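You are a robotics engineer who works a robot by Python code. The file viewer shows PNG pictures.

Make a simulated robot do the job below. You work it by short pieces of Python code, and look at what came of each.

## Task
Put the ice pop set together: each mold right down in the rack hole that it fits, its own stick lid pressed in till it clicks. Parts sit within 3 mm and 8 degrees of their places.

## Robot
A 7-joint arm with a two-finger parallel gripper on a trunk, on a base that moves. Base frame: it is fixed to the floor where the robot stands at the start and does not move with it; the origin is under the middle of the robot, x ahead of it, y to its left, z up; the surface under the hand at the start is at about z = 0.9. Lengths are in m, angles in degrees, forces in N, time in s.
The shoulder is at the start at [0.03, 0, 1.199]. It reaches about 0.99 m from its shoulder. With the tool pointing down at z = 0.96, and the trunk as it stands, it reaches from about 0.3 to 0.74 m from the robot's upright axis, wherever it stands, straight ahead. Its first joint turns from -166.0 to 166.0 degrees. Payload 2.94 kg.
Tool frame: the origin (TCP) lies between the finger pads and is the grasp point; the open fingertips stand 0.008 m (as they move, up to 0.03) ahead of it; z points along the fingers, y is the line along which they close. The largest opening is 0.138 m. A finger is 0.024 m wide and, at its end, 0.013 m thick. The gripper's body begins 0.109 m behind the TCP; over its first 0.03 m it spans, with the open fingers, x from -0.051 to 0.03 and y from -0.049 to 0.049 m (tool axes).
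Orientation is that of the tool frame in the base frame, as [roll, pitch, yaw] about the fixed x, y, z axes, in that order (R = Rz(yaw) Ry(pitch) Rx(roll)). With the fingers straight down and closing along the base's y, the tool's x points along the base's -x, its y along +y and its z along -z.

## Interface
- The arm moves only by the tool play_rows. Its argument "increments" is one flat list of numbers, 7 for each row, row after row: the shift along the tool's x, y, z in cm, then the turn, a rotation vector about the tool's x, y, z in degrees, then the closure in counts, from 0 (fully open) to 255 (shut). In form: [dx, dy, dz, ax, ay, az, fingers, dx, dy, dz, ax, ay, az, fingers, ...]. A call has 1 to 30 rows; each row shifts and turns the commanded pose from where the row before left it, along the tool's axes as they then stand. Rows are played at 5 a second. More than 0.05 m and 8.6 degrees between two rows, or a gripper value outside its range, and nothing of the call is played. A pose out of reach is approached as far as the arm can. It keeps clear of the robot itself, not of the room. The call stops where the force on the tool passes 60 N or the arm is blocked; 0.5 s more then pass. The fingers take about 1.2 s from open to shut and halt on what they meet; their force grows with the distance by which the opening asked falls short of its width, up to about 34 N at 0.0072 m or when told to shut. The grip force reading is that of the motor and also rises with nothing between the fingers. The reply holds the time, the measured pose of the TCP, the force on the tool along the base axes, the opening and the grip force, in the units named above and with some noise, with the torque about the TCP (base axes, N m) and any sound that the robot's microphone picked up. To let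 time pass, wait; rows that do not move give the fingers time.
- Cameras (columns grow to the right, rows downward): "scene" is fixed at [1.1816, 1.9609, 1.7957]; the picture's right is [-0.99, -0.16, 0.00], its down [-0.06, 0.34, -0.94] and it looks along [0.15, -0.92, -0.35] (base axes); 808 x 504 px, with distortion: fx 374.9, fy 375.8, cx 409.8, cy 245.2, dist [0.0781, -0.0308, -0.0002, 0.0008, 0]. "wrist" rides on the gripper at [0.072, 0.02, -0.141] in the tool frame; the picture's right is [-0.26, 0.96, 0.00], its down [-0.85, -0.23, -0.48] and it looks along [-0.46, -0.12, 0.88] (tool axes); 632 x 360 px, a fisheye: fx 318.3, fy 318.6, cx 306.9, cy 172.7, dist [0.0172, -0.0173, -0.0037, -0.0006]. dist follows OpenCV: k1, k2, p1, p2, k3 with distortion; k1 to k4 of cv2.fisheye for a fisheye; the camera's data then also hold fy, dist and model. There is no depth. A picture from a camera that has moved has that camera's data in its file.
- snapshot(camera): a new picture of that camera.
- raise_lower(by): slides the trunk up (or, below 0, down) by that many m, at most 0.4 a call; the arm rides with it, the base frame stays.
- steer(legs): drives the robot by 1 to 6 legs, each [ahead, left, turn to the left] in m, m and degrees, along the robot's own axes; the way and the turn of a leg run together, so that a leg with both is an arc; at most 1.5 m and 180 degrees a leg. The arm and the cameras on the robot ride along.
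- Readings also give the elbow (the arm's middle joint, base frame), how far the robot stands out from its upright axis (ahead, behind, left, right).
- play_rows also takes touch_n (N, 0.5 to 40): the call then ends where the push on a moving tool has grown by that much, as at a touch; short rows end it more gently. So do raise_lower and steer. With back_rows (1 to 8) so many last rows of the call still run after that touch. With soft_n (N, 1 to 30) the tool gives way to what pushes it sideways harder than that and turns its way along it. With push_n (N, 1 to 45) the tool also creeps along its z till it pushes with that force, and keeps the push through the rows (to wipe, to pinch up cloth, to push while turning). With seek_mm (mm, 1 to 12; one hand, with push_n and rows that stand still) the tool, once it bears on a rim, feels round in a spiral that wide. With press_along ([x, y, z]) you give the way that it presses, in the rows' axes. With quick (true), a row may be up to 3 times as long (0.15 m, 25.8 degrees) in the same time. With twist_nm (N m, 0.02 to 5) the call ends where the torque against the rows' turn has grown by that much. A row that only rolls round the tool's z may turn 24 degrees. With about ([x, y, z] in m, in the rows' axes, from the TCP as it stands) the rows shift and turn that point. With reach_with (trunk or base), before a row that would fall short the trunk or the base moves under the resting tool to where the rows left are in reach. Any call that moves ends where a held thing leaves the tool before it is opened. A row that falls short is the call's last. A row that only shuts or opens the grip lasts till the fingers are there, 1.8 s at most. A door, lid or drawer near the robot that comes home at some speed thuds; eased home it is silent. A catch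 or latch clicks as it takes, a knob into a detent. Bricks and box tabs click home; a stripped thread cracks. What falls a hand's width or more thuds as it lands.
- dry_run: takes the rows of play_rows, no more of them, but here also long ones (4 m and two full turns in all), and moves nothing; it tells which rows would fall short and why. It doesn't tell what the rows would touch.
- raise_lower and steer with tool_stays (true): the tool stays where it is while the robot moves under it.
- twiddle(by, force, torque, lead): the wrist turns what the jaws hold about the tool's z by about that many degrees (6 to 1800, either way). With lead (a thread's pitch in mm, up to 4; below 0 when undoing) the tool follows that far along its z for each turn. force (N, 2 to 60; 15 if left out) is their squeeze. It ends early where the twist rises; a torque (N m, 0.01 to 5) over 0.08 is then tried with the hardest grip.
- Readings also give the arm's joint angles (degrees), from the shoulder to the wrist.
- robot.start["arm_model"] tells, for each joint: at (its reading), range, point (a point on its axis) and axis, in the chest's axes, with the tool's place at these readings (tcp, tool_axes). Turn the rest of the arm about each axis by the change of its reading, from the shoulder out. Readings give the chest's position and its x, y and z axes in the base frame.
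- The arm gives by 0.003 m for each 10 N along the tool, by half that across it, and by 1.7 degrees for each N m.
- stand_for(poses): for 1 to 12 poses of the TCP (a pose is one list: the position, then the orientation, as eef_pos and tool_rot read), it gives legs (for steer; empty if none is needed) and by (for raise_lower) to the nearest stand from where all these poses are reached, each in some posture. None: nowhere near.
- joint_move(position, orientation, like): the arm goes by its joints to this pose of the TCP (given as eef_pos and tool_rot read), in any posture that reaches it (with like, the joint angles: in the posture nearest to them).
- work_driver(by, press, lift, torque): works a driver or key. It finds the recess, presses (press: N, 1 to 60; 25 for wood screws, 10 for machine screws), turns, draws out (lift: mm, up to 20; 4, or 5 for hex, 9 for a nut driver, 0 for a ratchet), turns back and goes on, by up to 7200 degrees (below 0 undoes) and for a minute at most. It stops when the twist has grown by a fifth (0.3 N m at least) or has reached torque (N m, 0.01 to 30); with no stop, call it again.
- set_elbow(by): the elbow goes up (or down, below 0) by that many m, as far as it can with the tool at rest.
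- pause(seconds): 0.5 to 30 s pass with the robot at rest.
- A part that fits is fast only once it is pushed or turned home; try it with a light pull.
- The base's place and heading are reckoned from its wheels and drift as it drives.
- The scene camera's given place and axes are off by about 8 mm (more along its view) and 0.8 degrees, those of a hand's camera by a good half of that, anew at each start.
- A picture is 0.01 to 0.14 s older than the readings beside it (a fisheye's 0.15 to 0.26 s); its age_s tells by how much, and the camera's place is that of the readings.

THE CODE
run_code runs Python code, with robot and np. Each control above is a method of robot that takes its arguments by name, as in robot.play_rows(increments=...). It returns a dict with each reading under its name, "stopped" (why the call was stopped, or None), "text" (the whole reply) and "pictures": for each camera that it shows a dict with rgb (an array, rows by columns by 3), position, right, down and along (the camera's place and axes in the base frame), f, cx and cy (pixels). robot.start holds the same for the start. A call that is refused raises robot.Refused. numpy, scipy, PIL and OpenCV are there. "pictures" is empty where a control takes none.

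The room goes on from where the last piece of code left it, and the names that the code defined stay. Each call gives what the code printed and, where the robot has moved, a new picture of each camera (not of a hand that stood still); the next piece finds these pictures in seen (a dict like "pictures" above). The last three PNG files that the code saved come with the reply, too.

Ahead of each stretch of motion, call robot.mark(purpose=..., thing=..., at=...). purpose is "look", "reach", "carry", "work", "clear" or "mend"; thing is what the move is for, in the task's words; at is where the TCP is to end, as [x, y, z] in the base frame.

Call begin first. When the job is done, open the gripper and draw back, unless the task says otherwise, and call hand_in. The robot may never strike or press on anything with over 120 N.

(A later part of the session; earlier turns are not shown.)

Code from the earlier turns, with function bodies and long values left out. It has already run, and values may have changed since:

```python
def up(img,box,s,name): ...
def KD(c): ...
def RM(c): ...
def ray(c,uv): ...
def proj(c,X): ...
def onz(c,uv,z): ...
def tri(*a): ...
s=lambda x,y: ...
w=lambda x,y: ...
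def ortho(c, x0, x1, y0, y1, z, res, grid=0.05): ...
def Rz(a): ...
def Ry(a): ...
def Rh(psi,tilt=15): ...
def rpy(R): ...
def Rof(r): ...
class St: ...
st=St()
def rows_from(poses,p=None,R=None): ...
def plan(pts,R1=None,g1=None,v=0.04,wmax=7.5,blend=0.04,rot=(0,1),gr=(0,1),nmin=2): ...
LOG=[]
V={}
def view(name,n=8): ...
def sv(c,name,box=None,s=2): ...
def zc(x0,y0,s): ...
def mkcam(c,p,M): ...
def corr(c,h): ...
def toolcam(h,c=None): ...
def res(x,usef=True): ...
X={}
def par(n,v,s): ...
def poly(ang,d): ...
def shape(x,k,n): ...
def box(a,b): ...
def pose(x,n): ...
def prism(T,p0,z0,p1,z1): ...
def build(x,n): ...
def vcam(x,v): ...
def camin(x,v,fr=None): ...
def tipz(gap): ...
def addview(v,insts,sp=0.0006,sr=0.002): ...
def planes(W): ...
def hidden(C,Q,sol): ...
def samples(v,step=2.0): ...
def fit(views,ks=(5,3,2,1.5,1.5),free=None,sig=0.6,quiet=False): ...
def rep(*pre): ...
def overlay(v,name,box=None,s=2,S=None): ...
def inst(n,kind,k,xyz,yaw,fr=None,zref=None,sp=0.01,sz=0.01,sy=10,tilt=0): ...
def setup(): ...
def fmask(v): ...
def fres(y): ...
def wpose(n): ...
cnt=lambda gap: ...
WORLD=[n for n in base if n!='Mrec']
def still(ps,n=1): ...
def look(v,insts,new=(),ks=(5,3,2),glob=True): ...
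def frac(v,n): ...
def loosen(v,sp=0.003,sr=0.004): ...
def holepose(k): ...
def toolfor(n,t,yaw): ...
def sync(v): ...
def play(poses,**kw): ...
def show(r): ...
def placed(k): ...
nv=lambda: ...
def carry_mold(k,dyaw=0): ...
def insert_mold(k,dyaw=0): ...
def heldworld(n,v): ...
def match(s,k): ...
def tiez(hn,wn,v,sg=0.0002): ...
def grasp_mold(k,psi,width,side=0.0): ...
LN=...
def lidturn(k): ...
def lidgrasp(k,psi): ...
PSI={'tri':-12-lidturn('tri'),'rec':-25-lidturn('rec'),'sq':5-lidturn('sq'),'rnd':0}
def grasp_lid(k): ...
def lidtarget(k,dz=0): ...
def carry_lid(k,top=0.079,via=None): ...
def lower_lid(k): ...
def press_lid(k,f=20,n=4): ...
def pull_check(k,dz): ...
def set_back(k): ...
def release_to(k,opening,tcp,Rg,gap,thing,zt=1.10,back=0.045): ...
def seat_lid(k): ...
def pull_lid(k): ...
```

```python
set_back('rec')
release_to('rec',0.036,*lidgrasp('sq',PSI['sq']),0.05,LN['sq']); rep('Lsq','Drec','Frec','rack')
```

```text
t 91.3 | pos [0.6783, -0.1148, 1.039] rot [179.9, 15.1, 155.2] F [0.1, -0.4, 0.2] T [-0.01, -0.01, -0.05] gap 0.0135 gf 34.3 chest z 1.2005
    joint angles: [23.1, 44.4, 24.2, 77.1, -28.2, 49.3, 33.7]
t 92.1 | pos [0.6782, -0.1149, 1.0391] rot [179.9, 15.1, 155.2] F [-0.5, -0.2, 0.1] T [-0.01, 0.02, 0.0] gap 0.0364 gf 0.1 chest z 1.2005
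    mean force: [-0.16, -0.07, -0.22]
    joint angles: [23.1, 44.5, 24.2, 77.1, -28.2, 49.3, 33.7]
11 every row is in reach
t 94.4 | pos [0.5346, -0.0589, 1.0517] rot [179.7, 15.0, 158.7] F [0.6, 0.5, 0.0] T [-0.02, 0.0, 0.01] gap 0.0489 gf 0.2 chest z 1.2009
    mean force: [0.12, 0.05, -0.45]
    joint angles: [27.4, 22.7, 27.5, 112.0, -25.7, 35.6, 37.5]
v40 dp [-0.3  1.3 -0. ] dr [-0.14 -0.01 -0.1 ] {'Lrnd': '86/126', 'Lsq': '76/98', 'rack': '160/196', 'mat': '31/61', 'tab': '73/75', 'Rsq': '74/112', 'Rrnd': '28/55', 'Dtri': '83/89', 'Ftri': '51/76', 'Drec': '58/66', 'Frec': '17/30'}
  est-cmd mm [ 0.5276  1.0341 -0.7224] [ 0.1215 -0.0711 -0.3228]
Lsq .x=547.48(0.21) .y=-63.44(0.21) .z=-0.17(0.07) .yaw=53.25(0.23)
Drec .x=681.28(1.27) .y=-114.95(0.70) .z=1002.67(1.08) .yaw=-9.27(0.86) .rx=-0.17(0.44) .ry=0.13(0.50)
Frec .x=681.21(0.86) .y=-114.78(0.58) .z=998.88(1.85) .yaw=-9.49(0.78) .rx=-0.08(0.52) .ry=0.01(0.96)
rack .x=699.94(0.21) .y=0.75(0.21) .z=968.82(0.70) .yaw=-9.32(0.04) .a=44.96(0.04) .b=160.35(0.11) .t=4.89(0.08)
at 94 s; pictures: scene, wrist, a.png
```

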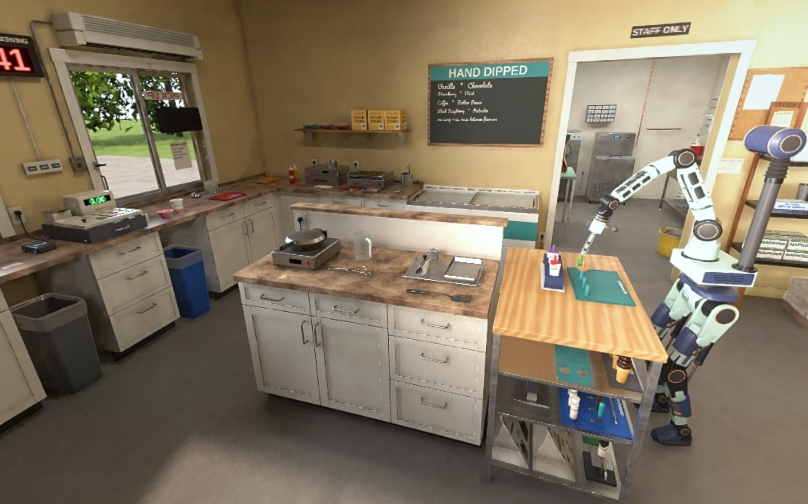

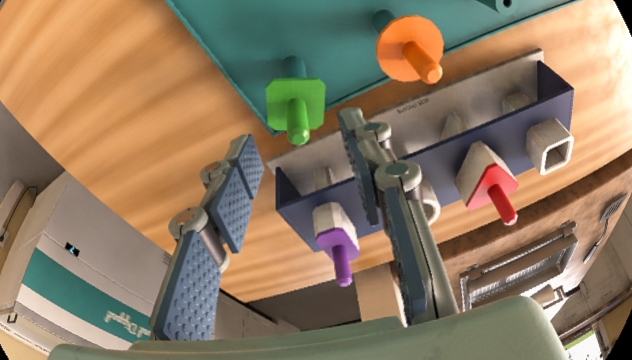

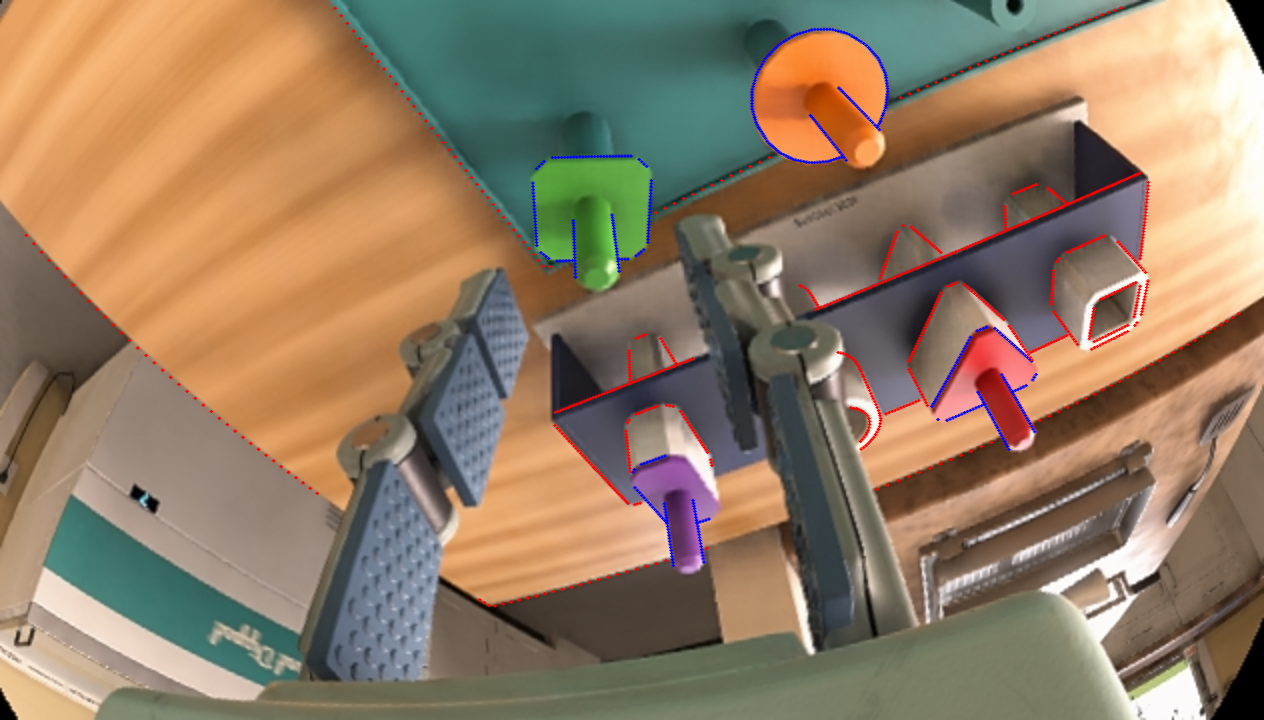

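```python
if grasp_lid('sq'): carry_lid('sq')
```

```text
t 95.8 | pos [0.5434, -0.0645, 1.01] rot [179.7, 14.6, 158.8] F [-0.2, 0.3, 0.5] T [-0.01, 0.0, 0.03] gap 0.0365 gf 0.0 chest z 1.2009
    joint angles: [24.6, 28.1, 23.7, 111.6, -29.6, 31.1, 40.4]
t 96.8 | pos [0.5434, -0.0645, 1.0101] rot [179.7, 14.6, 158.8] F [0.3, 0.3, 1.0] T [-0.01, 0.02, -0.01] gap 0.0134 gf 33.9 chest z 1.2009
    mean force: [0.22, -0.05, -0.12]
    joint angles: [24.6, 28.1, 23.7, 111.6, -29.6, 31.1, 40.4]
v42 dp [-0.8  1.1  0.3] dr [-0.25 -0.16 -0.34] {'Lrnd': '132/159', 'rack': '155/200', 'mat': '27/67', 'tab': '34/72', 'Rsq': '92/128', 'Rrnd': '140/207', 'Dtri': '80/95', 'Ftri': '63/92', 'Gsq': '45/47'}
  est-cmd mm [-1.4516 -0.6439  0.9849] [ 0.0861  0.0327 -0.4527]
Gsq .x=3.76(0.26) .y=0.72(0.23) .z=-37.01(0.71) .yaw=74.80(0.77) .rx=-0.05(0.68) .ry=0.08(0.69)
(array([ 0.5466, -0.0642,  0.9726]), array([ 0.3228, -0.0283, 53.4663])) (array([ 0.5474, -0.0635,  0.9726]), np.float64(53.30013007660449))
[0.7156 0.1155 1.1194] [ 179.9476   15.0837 -174.8035] 14 every row is in reach
t 99.8 | pos [0.7167, 0.1164, 1.1201] rot [179.9, 15.1, -175.0] F [-0.8, 0.0, -0.7] T [0.01, 0.02, 0.02] gap 0.0134 gf 33.9 chest z 1.2002
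    mean force: [0.03, 0.09, -0.37]
    joint angles: [6.3, 48.4, 33.7, 58.9, -29.7, 64.7, 19.0]
v43 dp [-0.  -0.3 -1.2] dr [-0.    0.15  0.1 ] {'rack': '282/295', 'tab': '100/100', 'Rsq': '85/135', 'Rrnd': '119/157', 'Dtri': '95/101', 'Ftri': '37/37', 'Drec': '72/72', 'Frec': '42/42', 'Gsq': '42/47'}
  est-cmd mm [ 0.6784  0.7724 -0.7047] [0.099  0.2005 0.0202]
Gsq .x=3.89(0.25) .y=0.66(0.21) .z=-37.10(0.69) .yaw=74.90(0.58) .rx=-0.07(0.66) .ry=0.10(0.68)
Rsq .x=719.38(0.22) .y=116.62(0.21) .z=999.11(0.65) .yaw=-9.98(0.13) .rx=-0.05(0.10) .ry=0.12(0.11)
off mm [ 0.8057  0.7194 78.2302]
at 100 s; pictures: scene, wrist, b.png, a.png
```

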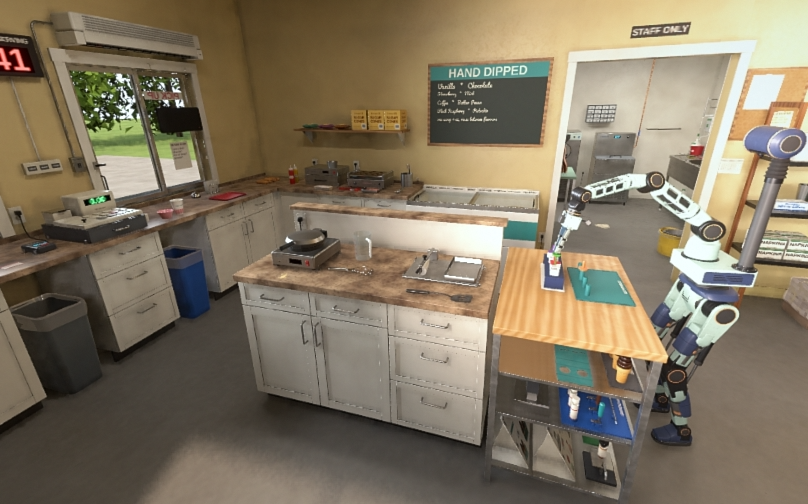

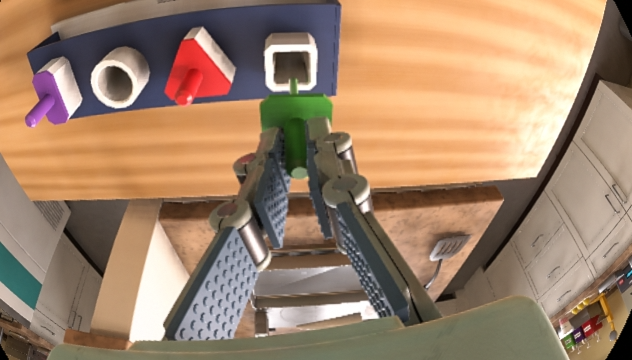

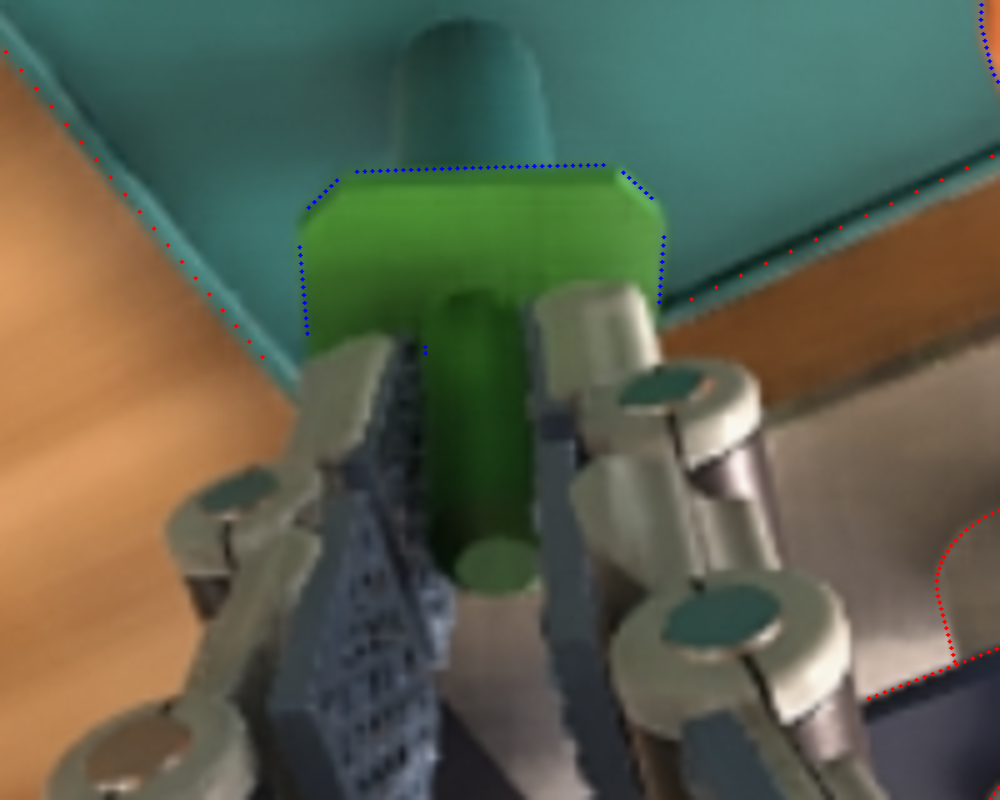

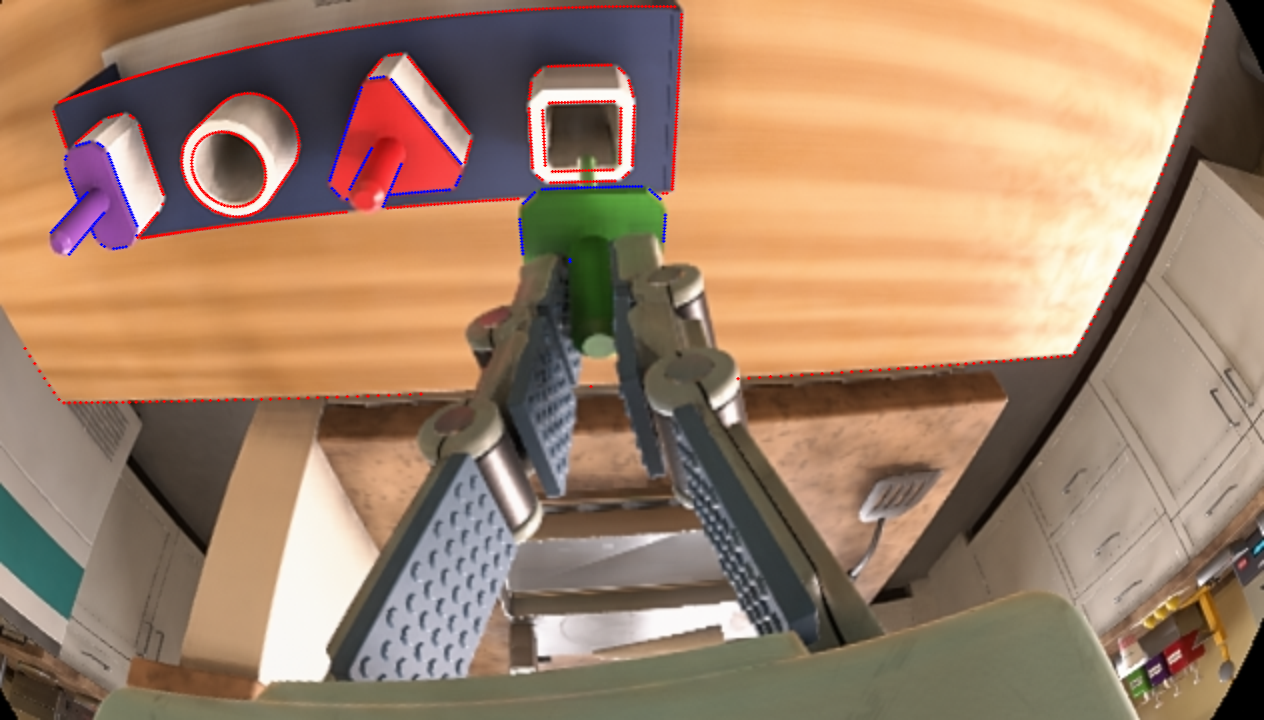

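```python
def rackonly(k):
    v=list(V)[-1]; V[v]['insts']=[n for n in V[v]['insts'] if n not in('mat','tab') and n[0]!='L']; loosen(v,0.002,0.003)
    fit([v],ks=(2,1.5),free=lambda q:q.startswith(v+'.'),quiet=True); print('off mm',(vcam(X,v)[0]-lidtarget(k)[0])*1e3)
rackonly('sq')
if seat_lid('sq'): pull_lid('sq')
```

```text
off mm [ 0.6757  0.8706 77.9627]
t 103.5 | pos [0.7152, 0.1143, 1.0402] rot [179.8, 15.1, -175.0] F [-1.1, 1.0, 1.9] T [0.02, -0.03, 0.0] gap 0.0134 gf 33.9 chest z 1.2015
    joint angles: [7.3, 52.0, 32.6, 66.1, -32.7, 54.8, 22.1]
v44 dp [0.  0.8 2.8] dr [-0.08 -0.26  0.05] {'rack': '250/266', 'mat': '10/11', 'tab': '71/91', 'Rsq': '34/45', 'Rrnd': '149/189', 'Dtri': '122/139', 'Ftri': '58/58', 'Drec': '28/28', 'Frec': '39/39', 'Gsq': '40/47'}
  est-cmd mm [-0.7256 -0.6017  5.8987] [ 0.1093 -0.1954  0.0634]
off seat mm [-0.7256 -0.6017  2.8987]
t 104.6 | pos [0.7158, 0.1144, 1.0389] rot [179.7, 15.5, -174.9] F [-3.4, 0.5, 18.7] T [-0.1, 0.14, 0.01] gap 0.0134 gf 33.9 chest z 1.2013
    mean force: [-2.6, 0.58, 12.8]
    joint angles: [7.0, 52.4, 32.2, 65.9, -32.8, 54.3, 22.2]
    heard: snap
v45 dp [-0.2 -0.2  0.6] dr [-0.06 -0.2   0.04] {'rack': '243/261', 'mat': '9/11', 'tab': '77/91', 'Rsq': '6/55', 'Rrnd': '145/190', 'Dtri': '125/140', 'Ftri': '58/58', 'Drec': '24/24', 'Frec': '39/39', 'Gsq': '41/44'}
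  est-cmd mm [-1.1227  0.513   0.7536] [ 0.1714 -0.5178  0.0818]
off seat mm [-0.8289 -0.6478 -0.7781]
t 105.9 | pos [0.716, 0.115, 1.044] rot [179.5, 15.0, -174.9] F [-0.5, 1.2, -1.6] T [0.15, -0.02, 0.01] gap 0.0134 gf 34.2 chest z 1.2011
    mean force: [0.11, 1.7, -0.93]
    joint angles: [7.2, 51.9, 32.4, 65.7, -32.1, 55.1, 21.6]
v46 dp [ 0.1 -0.5 -0.4] dr [-0.03 -0.39  0.01] {'rack': '264/304', 'mat': '8/10', 'tab': '76/91', 'Rrnd': '151/190', 'Dtri': '118/138', 'Ftri': '57/57', 'Drec': '26/26', 'Frec': '40/40', 'Gsq': '42/47'}
  est-cmd mm [ 0.7033 -0.6316 -1.0931] [ 0.3841 -0.2216  0.1146]
above seat mm [-0.1256 -1.2795  3.1288]
at 106 s; pictures: scene, wrist, a.png
```

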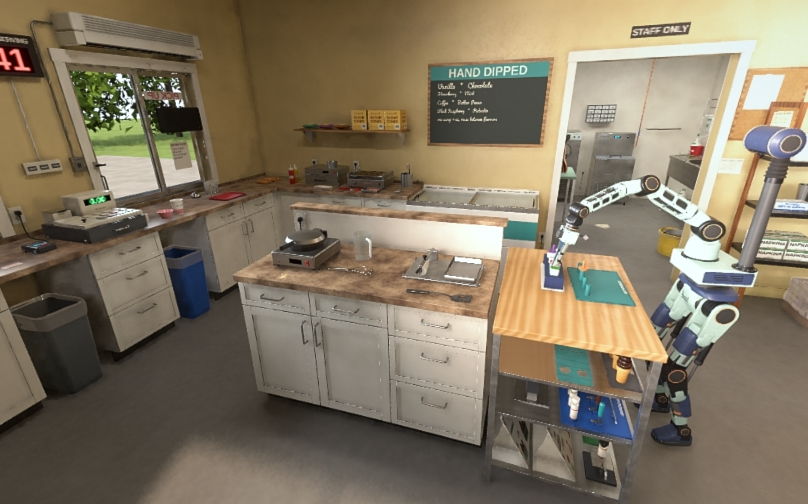

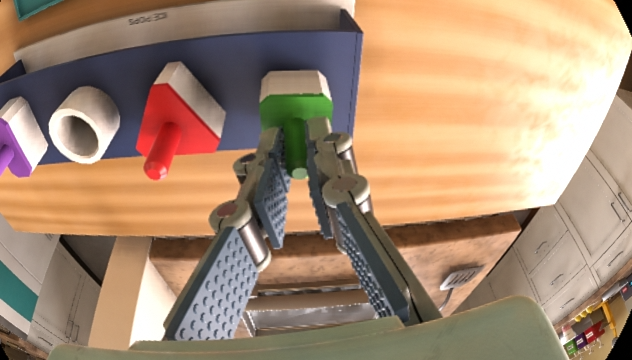

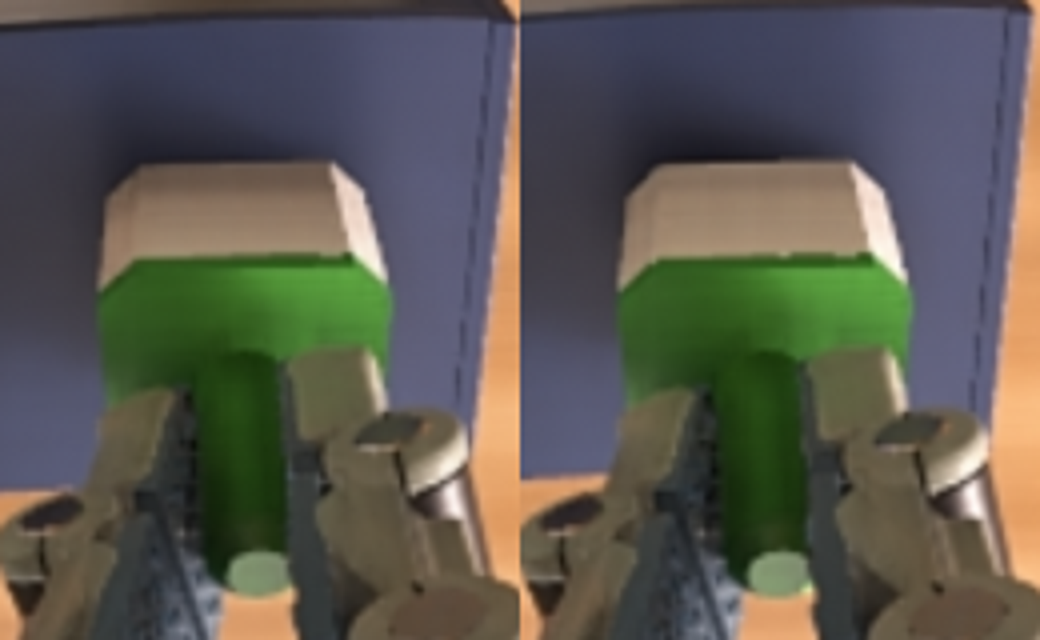

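```python
loosen('v44')
set_back('sq')
release_to('sq',0.036,*lidgrasp('rnd',PSI['rnd']),0.05,LN['rnd']); rep('Lrnd','Dsq','Fsq','rack')
```

```text
t 106.6 | pos [0.7167, 0.1156, 1.0394] rot [179.9, 15.0, -174.9] F [-0.4, -0.2, -0.9] T [0.01, -0.02, -0.02] gap 0.0134 gf 33.7 chest z 1.2011
    joint angles: [6.8, 52.1, 32.0, 65.8, -32.4, 54.8, 22.0]
t 107.4 | pos [0.7166, 0.1157, 1.0396] rot [179.9, 15.0, -174.9] F [-0.1, 0.0, -0.4] T [0.01, 0.03, 0.02] gap 0.0363 gf 0.0 chest z 1.2011
    mean force: [0.06, -0.06, -0.22]
    joint angles: [6.8, 52.1, 32.0, 65.8, -32.4, 54.9, 22.0]
12 every row is in reach
t 109.9 | pos [0.5431, 0.0257, 1.0507] rot [180.0, 15.1, -179.8] F [-0.7, 0.0, -0.1] T [-0.01, -0.05, 0.01] gap 0.0504 gf 0.0 chest z 1.2013
    mean force: [0.23, -0.05, -0.58]
    joint angles: [24.9, 24.5, 33.9, 111.3, -25.7, 35.2, 24.1]
v47 dp [0.4 0.1 0.9] dr [ 0.    0.02 -0.16] {'Lrnd': '101/126', 'rack': '88/120', 'mat': '49/83', 'tab': '93/94', 'Rrnd': '111/155', 'Dtri': '44/47', 'Ftri': '27/44', 'Dsq': '28/31', 'Fsq': '16/23'}
  est-cmd mm [ 0.7998  0.1092 -0.5087] [ 0.0047 -0.0974  0.0585]
Lrnd .x=557.61(0.19) .y=25.91(0.19) .z=-0.11(0.07) .yaw=-0.00(0.01)
Dsq .x=719.53(1.62) .y=116.65(0.55) .z=1003.15(1.11) .yaw=-10.18(1.60) .rx=-0.46(0.59) .ry=0.30(0.84)
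Fsq .x=719.24(0.90) .y=116.90(0.45) .z=998.87(1.01) .yaw=-9.97(1.96) .rx=0.05(0.55) .ry=0.04(0.95)
rack .x=699.94(0.21) .y=0.74(0.20) .z=968.79(0.61) .yaw=-9.32(0.04) .a=44.98(0.04) .b=160.40(0.11) .t=4.86(0.08)
at 110 s; pictures: scene, wrist, a.png
```

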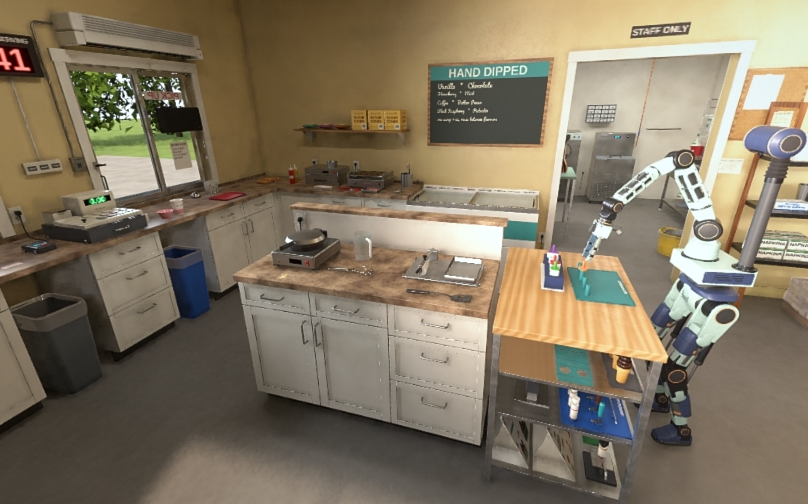

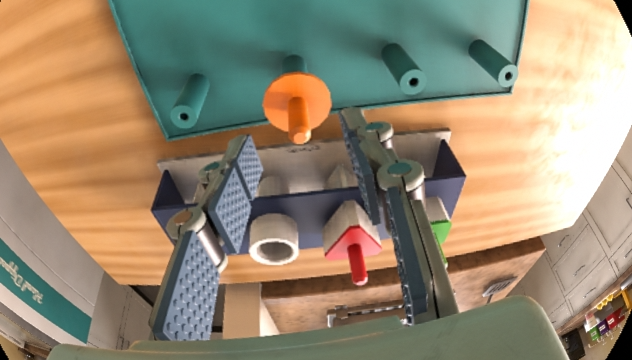

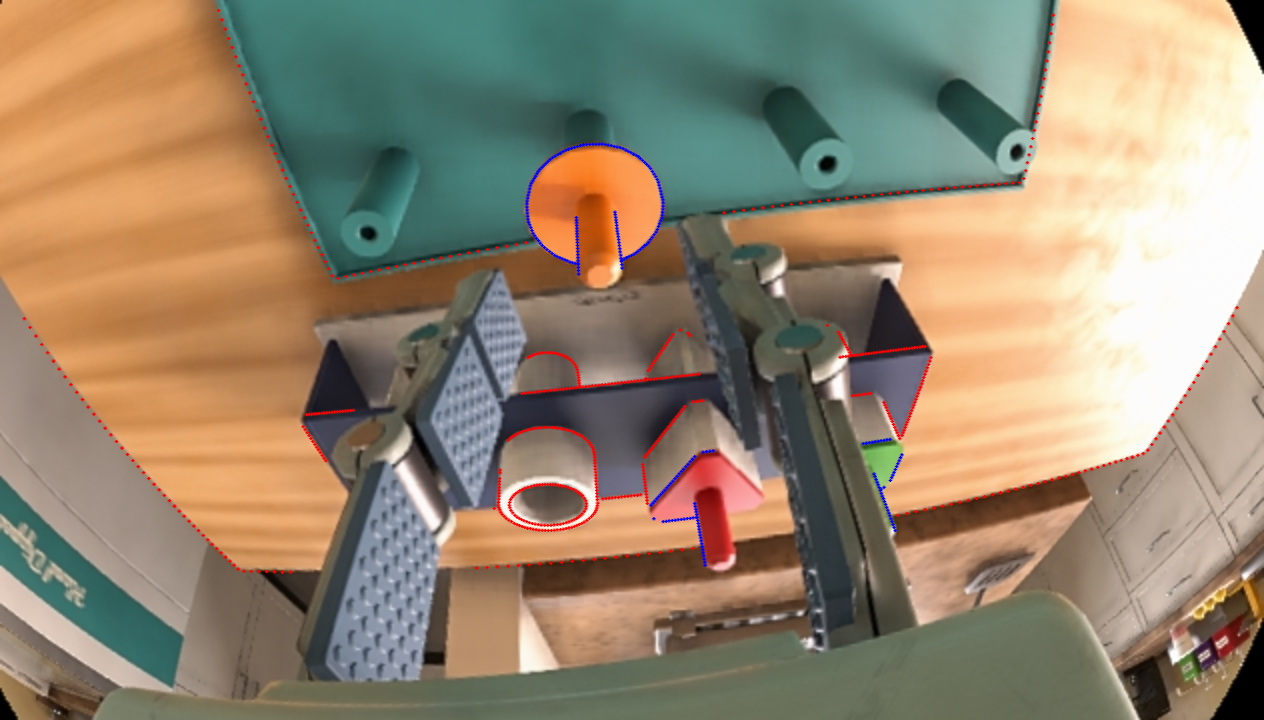

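```python
if grasp_lid('rnd'): carry_lid('rnd'); rackonly('rnd')
```

```text
t 111.3 | pos [0.5534, 0.0241, 1.0078] rot [180.0, 15.1, -179.8] F [0.3, -0.1, -0.3] T [-0.01, -0.02, -0.03] gap 0.0375 gf 0.0 chest z 1.2013
    joint angles: [20.6, 29.8, 29.2, 111.0, -30.4, 30.4, 28.0]
t 112.3 | pos [0.5533, 0.024, 1.0077] rot [180.0, 15.1, -179.8] F [-0.2, -0.1, 0.0] T [-0.02, -0.01, -0.01] gap 0.0141 gf 33.8 chest z 1.2013
    mean force: [-0.15, -0.07, 0.04]
    joint angles: [20.6, 29.8, 29.2, 111.0, -30.4, 30.4, 28.0]
v49 dp [ 0.2  0.9 -0.7] dr [-0.04 -0.34  0.05] {'rack': '111/154', 'mat': '46/97', 'tab': '70/84', 'Rrnd': '38/61', 'Drec': '10/10', 'Frec': '31/41', 'Dsq': '54/66', 'Fsq': '27/73', 'Grnd': '65/67'}
  est-cmd mm [-0.8974 -0.2657 -1.0709] [-0.0792 -0.4167  0.2551]
Grnd .x=3.85(0.24) .y=0.68(0.20) .z=-35.60(0.64) .yaw=-0.00(0.01) .rx=0.15(0.62) .ry=-0.03(0.63)
(array([0.5574, 0.026 , 0.9726]), array([ 0.1131, -0.1409,  0.209 ])) (array([0.5576, 0.0259, 0.9726]), np.float64(-6.854231357205758e-05))
[ 0.6895 -0.0376  1.1177] [-179.8473   14.9717  175.0395] 11 every row is in reach
t 114.6 | pos [0.689, -0.0362, 1.1178] rot [180.0, 15.1, 174.9] F [0.1, 0.3, -0.9] T [-0.01, -0.01, 0.03] gap 0.0141 gf 34.0 chest z 1.2017
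    mean force: [0.44, -0.23, 0.01]
    joint angles: [22.3, 41.7, 33.1, 71.4, -27.0, 58.7, 17.6]
v50 dp [ 0.5 -1.  -0.1] dr [ 0.06  0.16 -0.02] {'rack': '205/210', 'tab': '98/98', 'Rrnd': '102/158', 'Dtri': '94/102', 'Ftri': '37/37', 'Drec': '65/83', 'Frec': '41/41', 'Dsq': '75/82', 'Fsq': '39/42', 'Grnd': '50/67'}
  est-cmd mm [-0.2835  0.2442 -0.0743] [ 0.1998  0.0728 -0.1057]
Grnd .x=3.89(0.23) .y=0.70(0.19) .z=-35.67(0.63) .yaw=-0.00(0.01) .rx=0.15(0.58) .ry=0.09(0.61)
Rrnd .x=693.41(0.21) .y=-37.28(0.20) .z=998.97(0.59) .yaw=-9.29(0.01) .rx=-0.05(0.08) .ry=0.13(0.08)
off mm [-0.1757  0.2148 78.9222]
off mm [-0.3244  0.2176 78.9162]
at 115 s; pictures: scene, wrist, b.png, a.png
```

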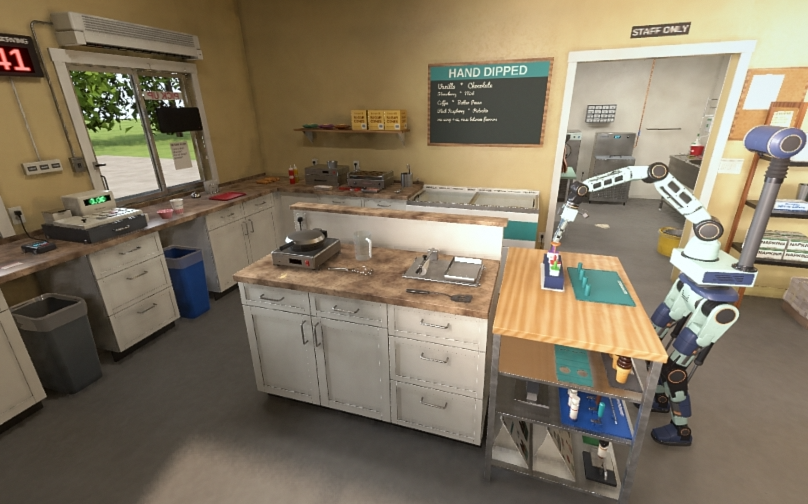

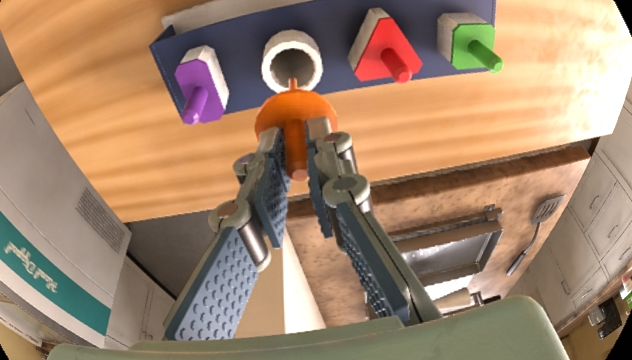

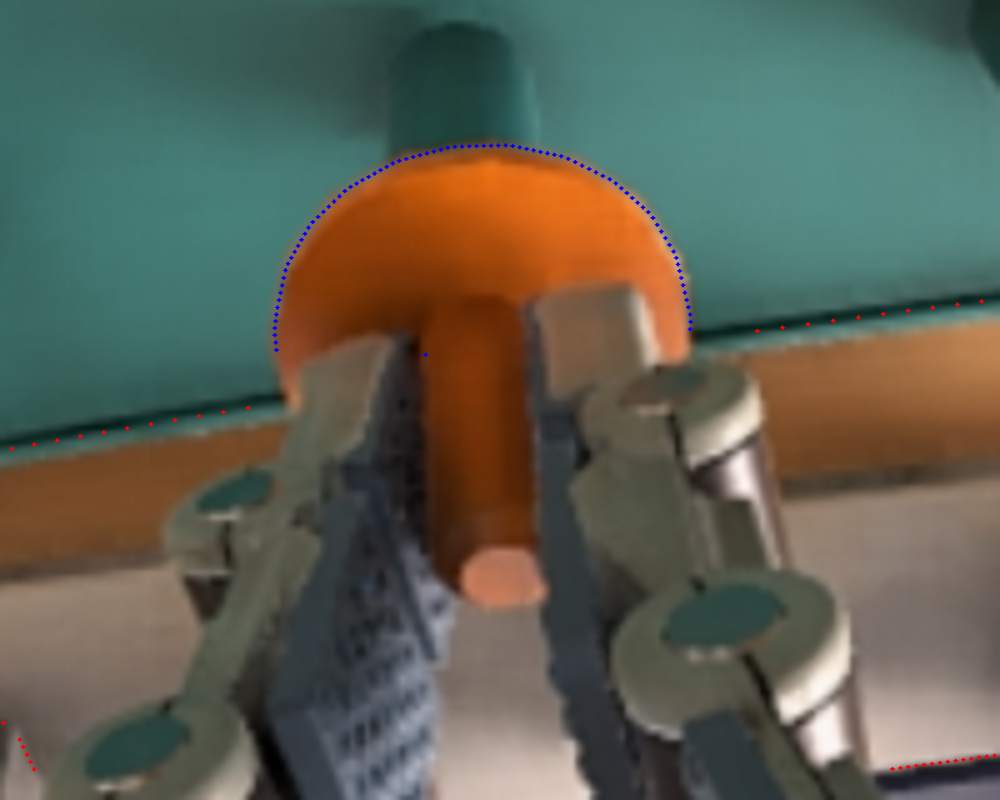

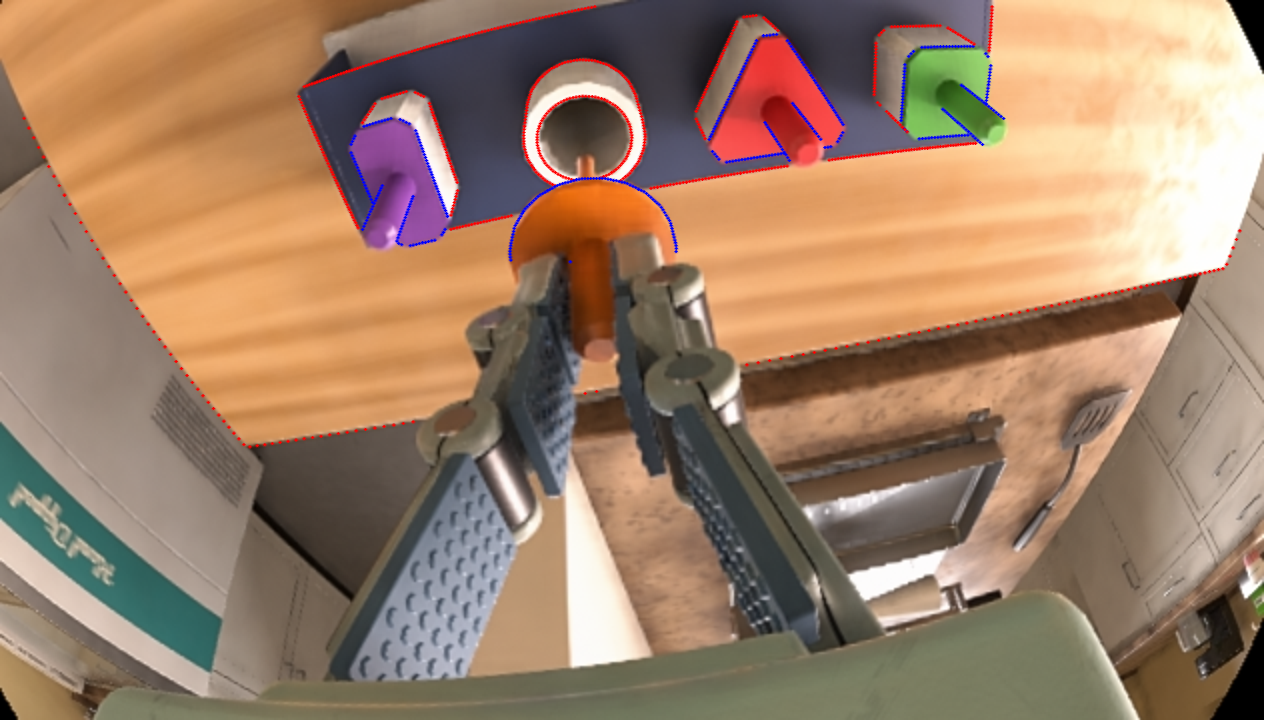

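```python
def seat_lid(k):
    lower_lid(k); off=vcam(X,list(V)[-1])[0]-lidtarget(k)[0]; off[2]=st.last['eef_pos'][2]-lidtarget(k)[0][2]; loosen(list(V)[-1])
    if off[2]>0.003 or np.hypot(*off[:2])>0.002: print('not near home'); return None
    r=press_lid(k); v=nv(); look(v,WORLD+['G'+k],glob=False); loosen(v,0.001,0.004); print('off seat mm',(vcam(X,v)[0]-lidtarget(k)[0])*1e3); overlay(v,'a.png',(200,30,400,190),4)
    return r.get('heard')
if seat_lid('rnd'): pull_lid('rnd')
```

```text
t 119.0 | pos [0.6901, -0.0373, 1.0397] rot [179.9, 15.1, 174.9] F [0.5, 0.7, 0.8] T [0.03, 0.03, -0.03] gap 0.0141 gf 33.8 chest z 1.2017
    joint angles: [21.1, 45.9, 29.7, 76.8, -29.1, 49.0, 19.9]
    stopped in row 16: the force on the tool changed by as much as was asked; the commanded pose now lies on the row's line, as far along as the tool got
v51 dp [-0.4 -0.   0.2] dr [-0.09 -0.23 -0.02] {'rack': '289/322', 'tab': '69/85', 'Rrnd': '74/77', 'Dtri': '142/144', 'Ftri': '53/59', 'Drec': '101/117', 'Frec': '62/62', 'Dsq': '108/110', 'Fsq': '38/60', 'Grnd': '50/68'}
  est-cmd mm [-0.8194 -0.3826 -0.1327] [ 0.1299 -0.2204 -0.1521]
off seat mm [-0.1487 -0.1363  0.8183]
t 120.0 | pos [0.69, -0.0373, 1.038] rot [179.9, 15.5, 174.8] F [-3.7, 0.0, 18.2] T [-0.01, 0.1, -0.02] gap 0.0141 gf 33.7 chest z 1.2015
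    mean force: [-2.68, 0.0, 12.04]
    joint angles: [20.9, 46.2, 29.4, 76.8, -29.2, 48.4, 20.0]
    heard: snap
v52 dp [-0.7 -0.1  0.3] dr [-0.05 -0.2  -0.01] {'rack': '291/323', 'tab': '68/84', 'Rrnd': '74/76', 'Dtri': '142/145', 'Ftri': '53/60', 'Drec': '105/117', 'Frec': '62/62', 'Dsq': '106/108', 'Fsq': '39/61', 'Grnd': '27/37'}
  est-cmd mm [-0.7633 -0.3527  0.2839] [ 0.1608 -0.5943 -0.158 ]
off seat mm [-0.1925 -0.1065 -0.4651]
t 121.3 | pos [0.6899, -0.0377, 1.0438] rot [179.9, 15.0, 174.9] F [-0.9, -0.5, -0.3] T [0.02, -0.01, 0.01] gap 0.0141 gf 34.1 chest z 1.2018
    mean force: [0.12, 0.41, -0.76]
    joint angles: [20.9, 45.6, 29.6, 76.5, -28.6, 49.6, 19.5]
v53 dp [-0.3 -0.2  0.6] dr [-0.07 -0.26 -0.07] {'rack': '310/377', 'tab': '67/85', 'Dtri': '138/140', 'Ftri': '49/57', 'Drec': '99/115', 'Frec': '60/60', 'Dsq': '104/107', 'Fsq': '41/59', 'Grnd': '50/68'}
  est-cmd mm [ 0.5922 -0.3874  1.1219] [ 0.1534 -0.1965 -0.1346]
above seat mm [ 0.3996 -0.4938  5.6568]
at 121 s; pictures: scene, wrist, a.png
```

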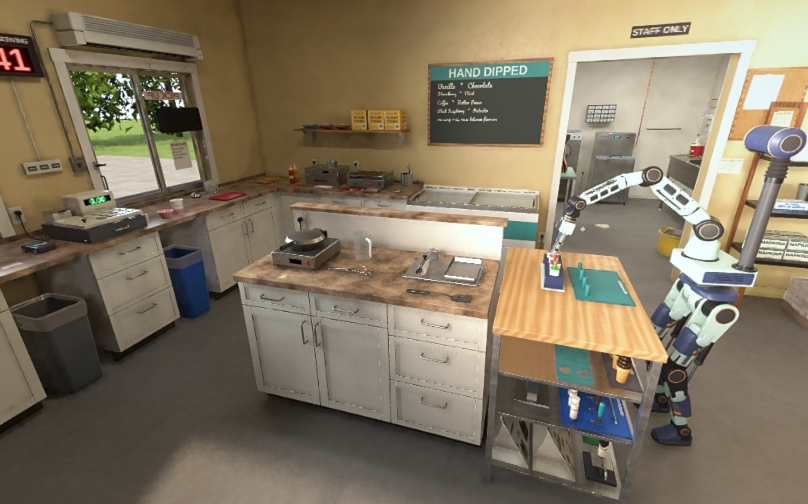

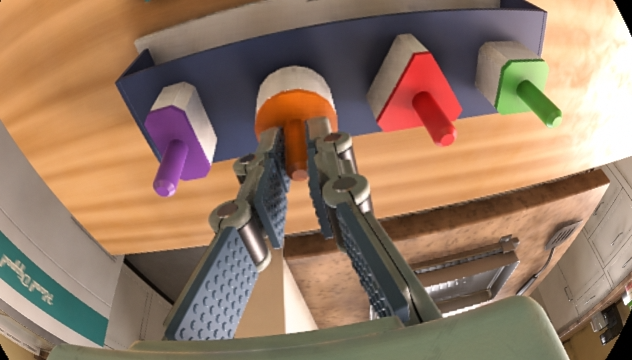

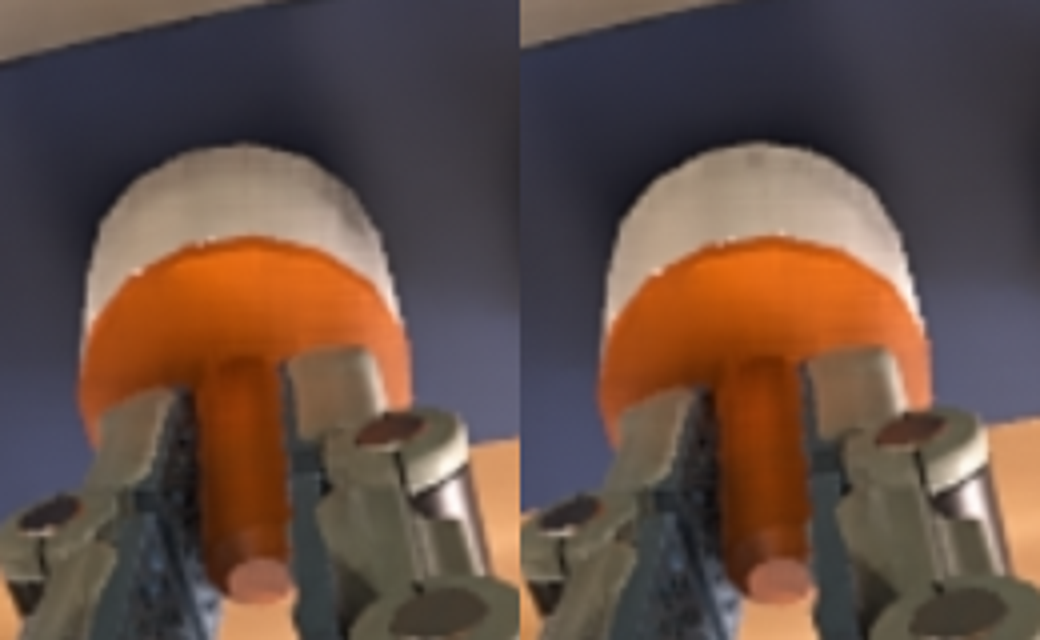

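```python
set_back('rnd')
end=[0.60,-0.02,1.16]
robot.mark(purpose='clear',thing=LN['rnd'],at=end)
play([(st.p,st.R,cnt(0.036))])
play(still(plan([[*st.p[:2],1.10],end],None,0,v=0.03,blend=0.035,gr=(0.4,1.0)),3))
v=nv(); look(v,WORLD); sv(V[v],'a.png')
for k in('rec','rnd','tri','sq'):
    h,hy=holepose(k); m,my=wpose('F'+k); l,ly=wpose('D'+k)
    print(k,'mold-hole mm',((m-h-[0,0,X['hc']])*1e3).round(1),'yaw %.1f'%(my-hy),'| lid-mold mm',((l-m-[0,0,X['lt']])*1e3).round(1),'yaw %.1f'%(ly-my),'tilt',np.degrees([X['D'+k+'.rx'],X['D'+k+'.ry']]).round(1))
print([r_.get('heard') for r_ in LOG if r_.get('heard')])
```

```text
t 121.9 | pos [0.6888, -0.0394, 1.039] rot [180.0, 15.3, 174.9] F [0.9, -0.9, 1.6] T [-0.05, -0.08, 0.0] gap 0.0141 gf 33.9 chest z 1.2019
    joint angles: [20.8, 45.7, 29.2, 77.2, -28.8, 48.4, 19.9]
t 122.7 | pos [0.6902, -0.0371, 1.0384] rot [-179.9, 15.4, 174.9] F [0.3, 0.0, -0.1] T [0.0, -0.01, 0.03] gap 0.0367 gf 0.1 chest z 1.2018
    mean force: [0.36, -0.04, 0.51]
    joint angles: [20.8, 45.7, 29.1, 77.5, -28.9, 48.1, 20.0]
t 125.0 | pos [0.5999, -0.0211, 1.1587] rot [-179.7, 15.0, 174.9] F [0.4, 0.2, -0.4] T [-0.03, 0.0, -0.03] gap 0.1379 gf 0.1 chest z 1.2019
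    mean force: [-0.13, 0.07, 0.1]
    joint angles: [28.5, 25.2, 36.2, 91.1, -20.9, 54.7, 18.4]
v54 dp [ 0.2  0.2 -0.4] dr [0.03 0.01 0.01] {'rack': '201/230', 'mat': '29/37', 'tab': '99/101', 'Dtri': '66/76', 'Ftri': '46/48', 'Drec': '46/64', 'Frec': '33/35', 'Dsq': '18/19', 'Fsq': '26/29', 'Drnd': '66/86', 'Frnd': '46/52'}
  est-cmd mm [-0.314  -0.7421 -1.6856] [-0.1495  0.1781 -0.2063]
rec mold-hole mm [-0.3 -0.2  0.1] yaw -0.1 | lid-mold mm [-0.  -0.1  0.1] yaw -0.0 tilt [-0.2  0.1]
rnd mold-hole mm [-0.6  0.4  1.1] yaw 0.0 | lid-mold mm [ 0.1 -0.2 -0.3] yaw 0.0 tilt [-0.   0.2]
tri mold-hole mm [-0.4  0.1  0.3] yaw 0.1 | lid-mold mm [-0.1  0.   0.1] yaw 0.0 tilt [0.  0.4]
sq mold-hole mm [0.2 0.5 0.1] yaw -0.8 | lid-mold mm [-0.4 -0.2  0.4] yaw -0.1 tilt [-0.3  0.5]
['snap', 'snap', 'snap', 'snap']
at 125 s; pictures: scene, wrist, a.png
```

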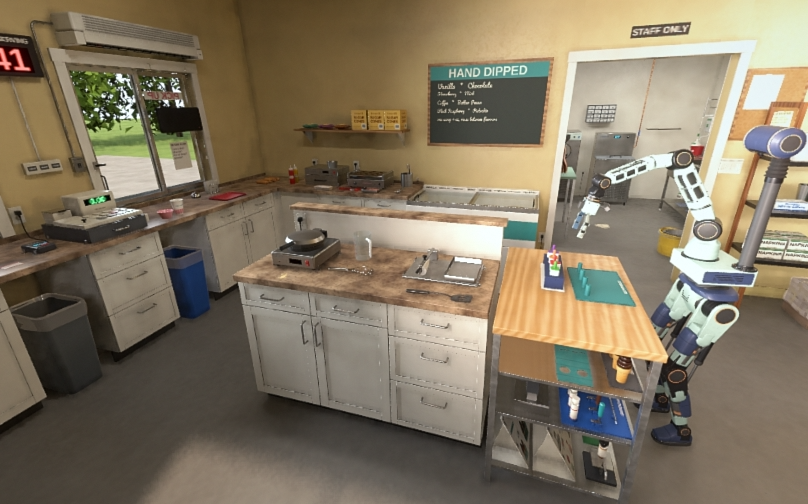

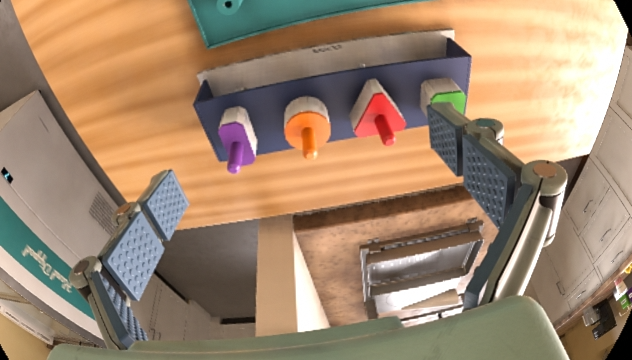

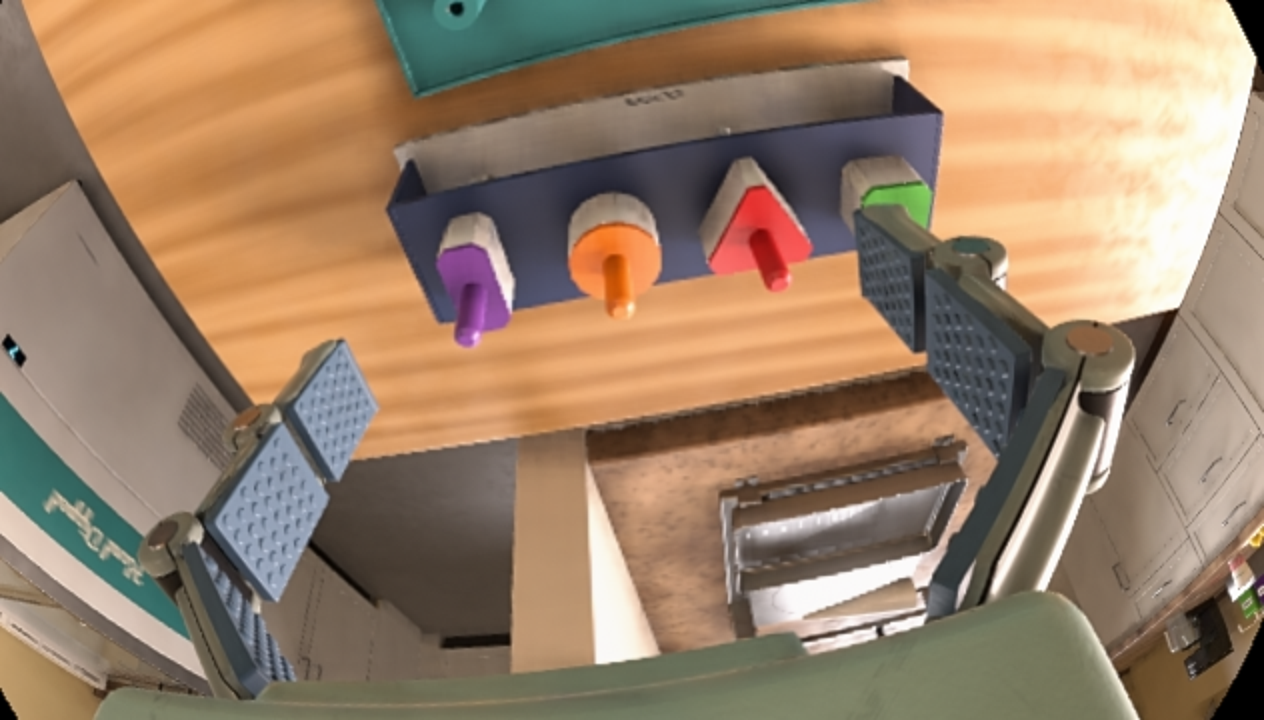

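Request:
hand_in()

```text
Handed in.
```

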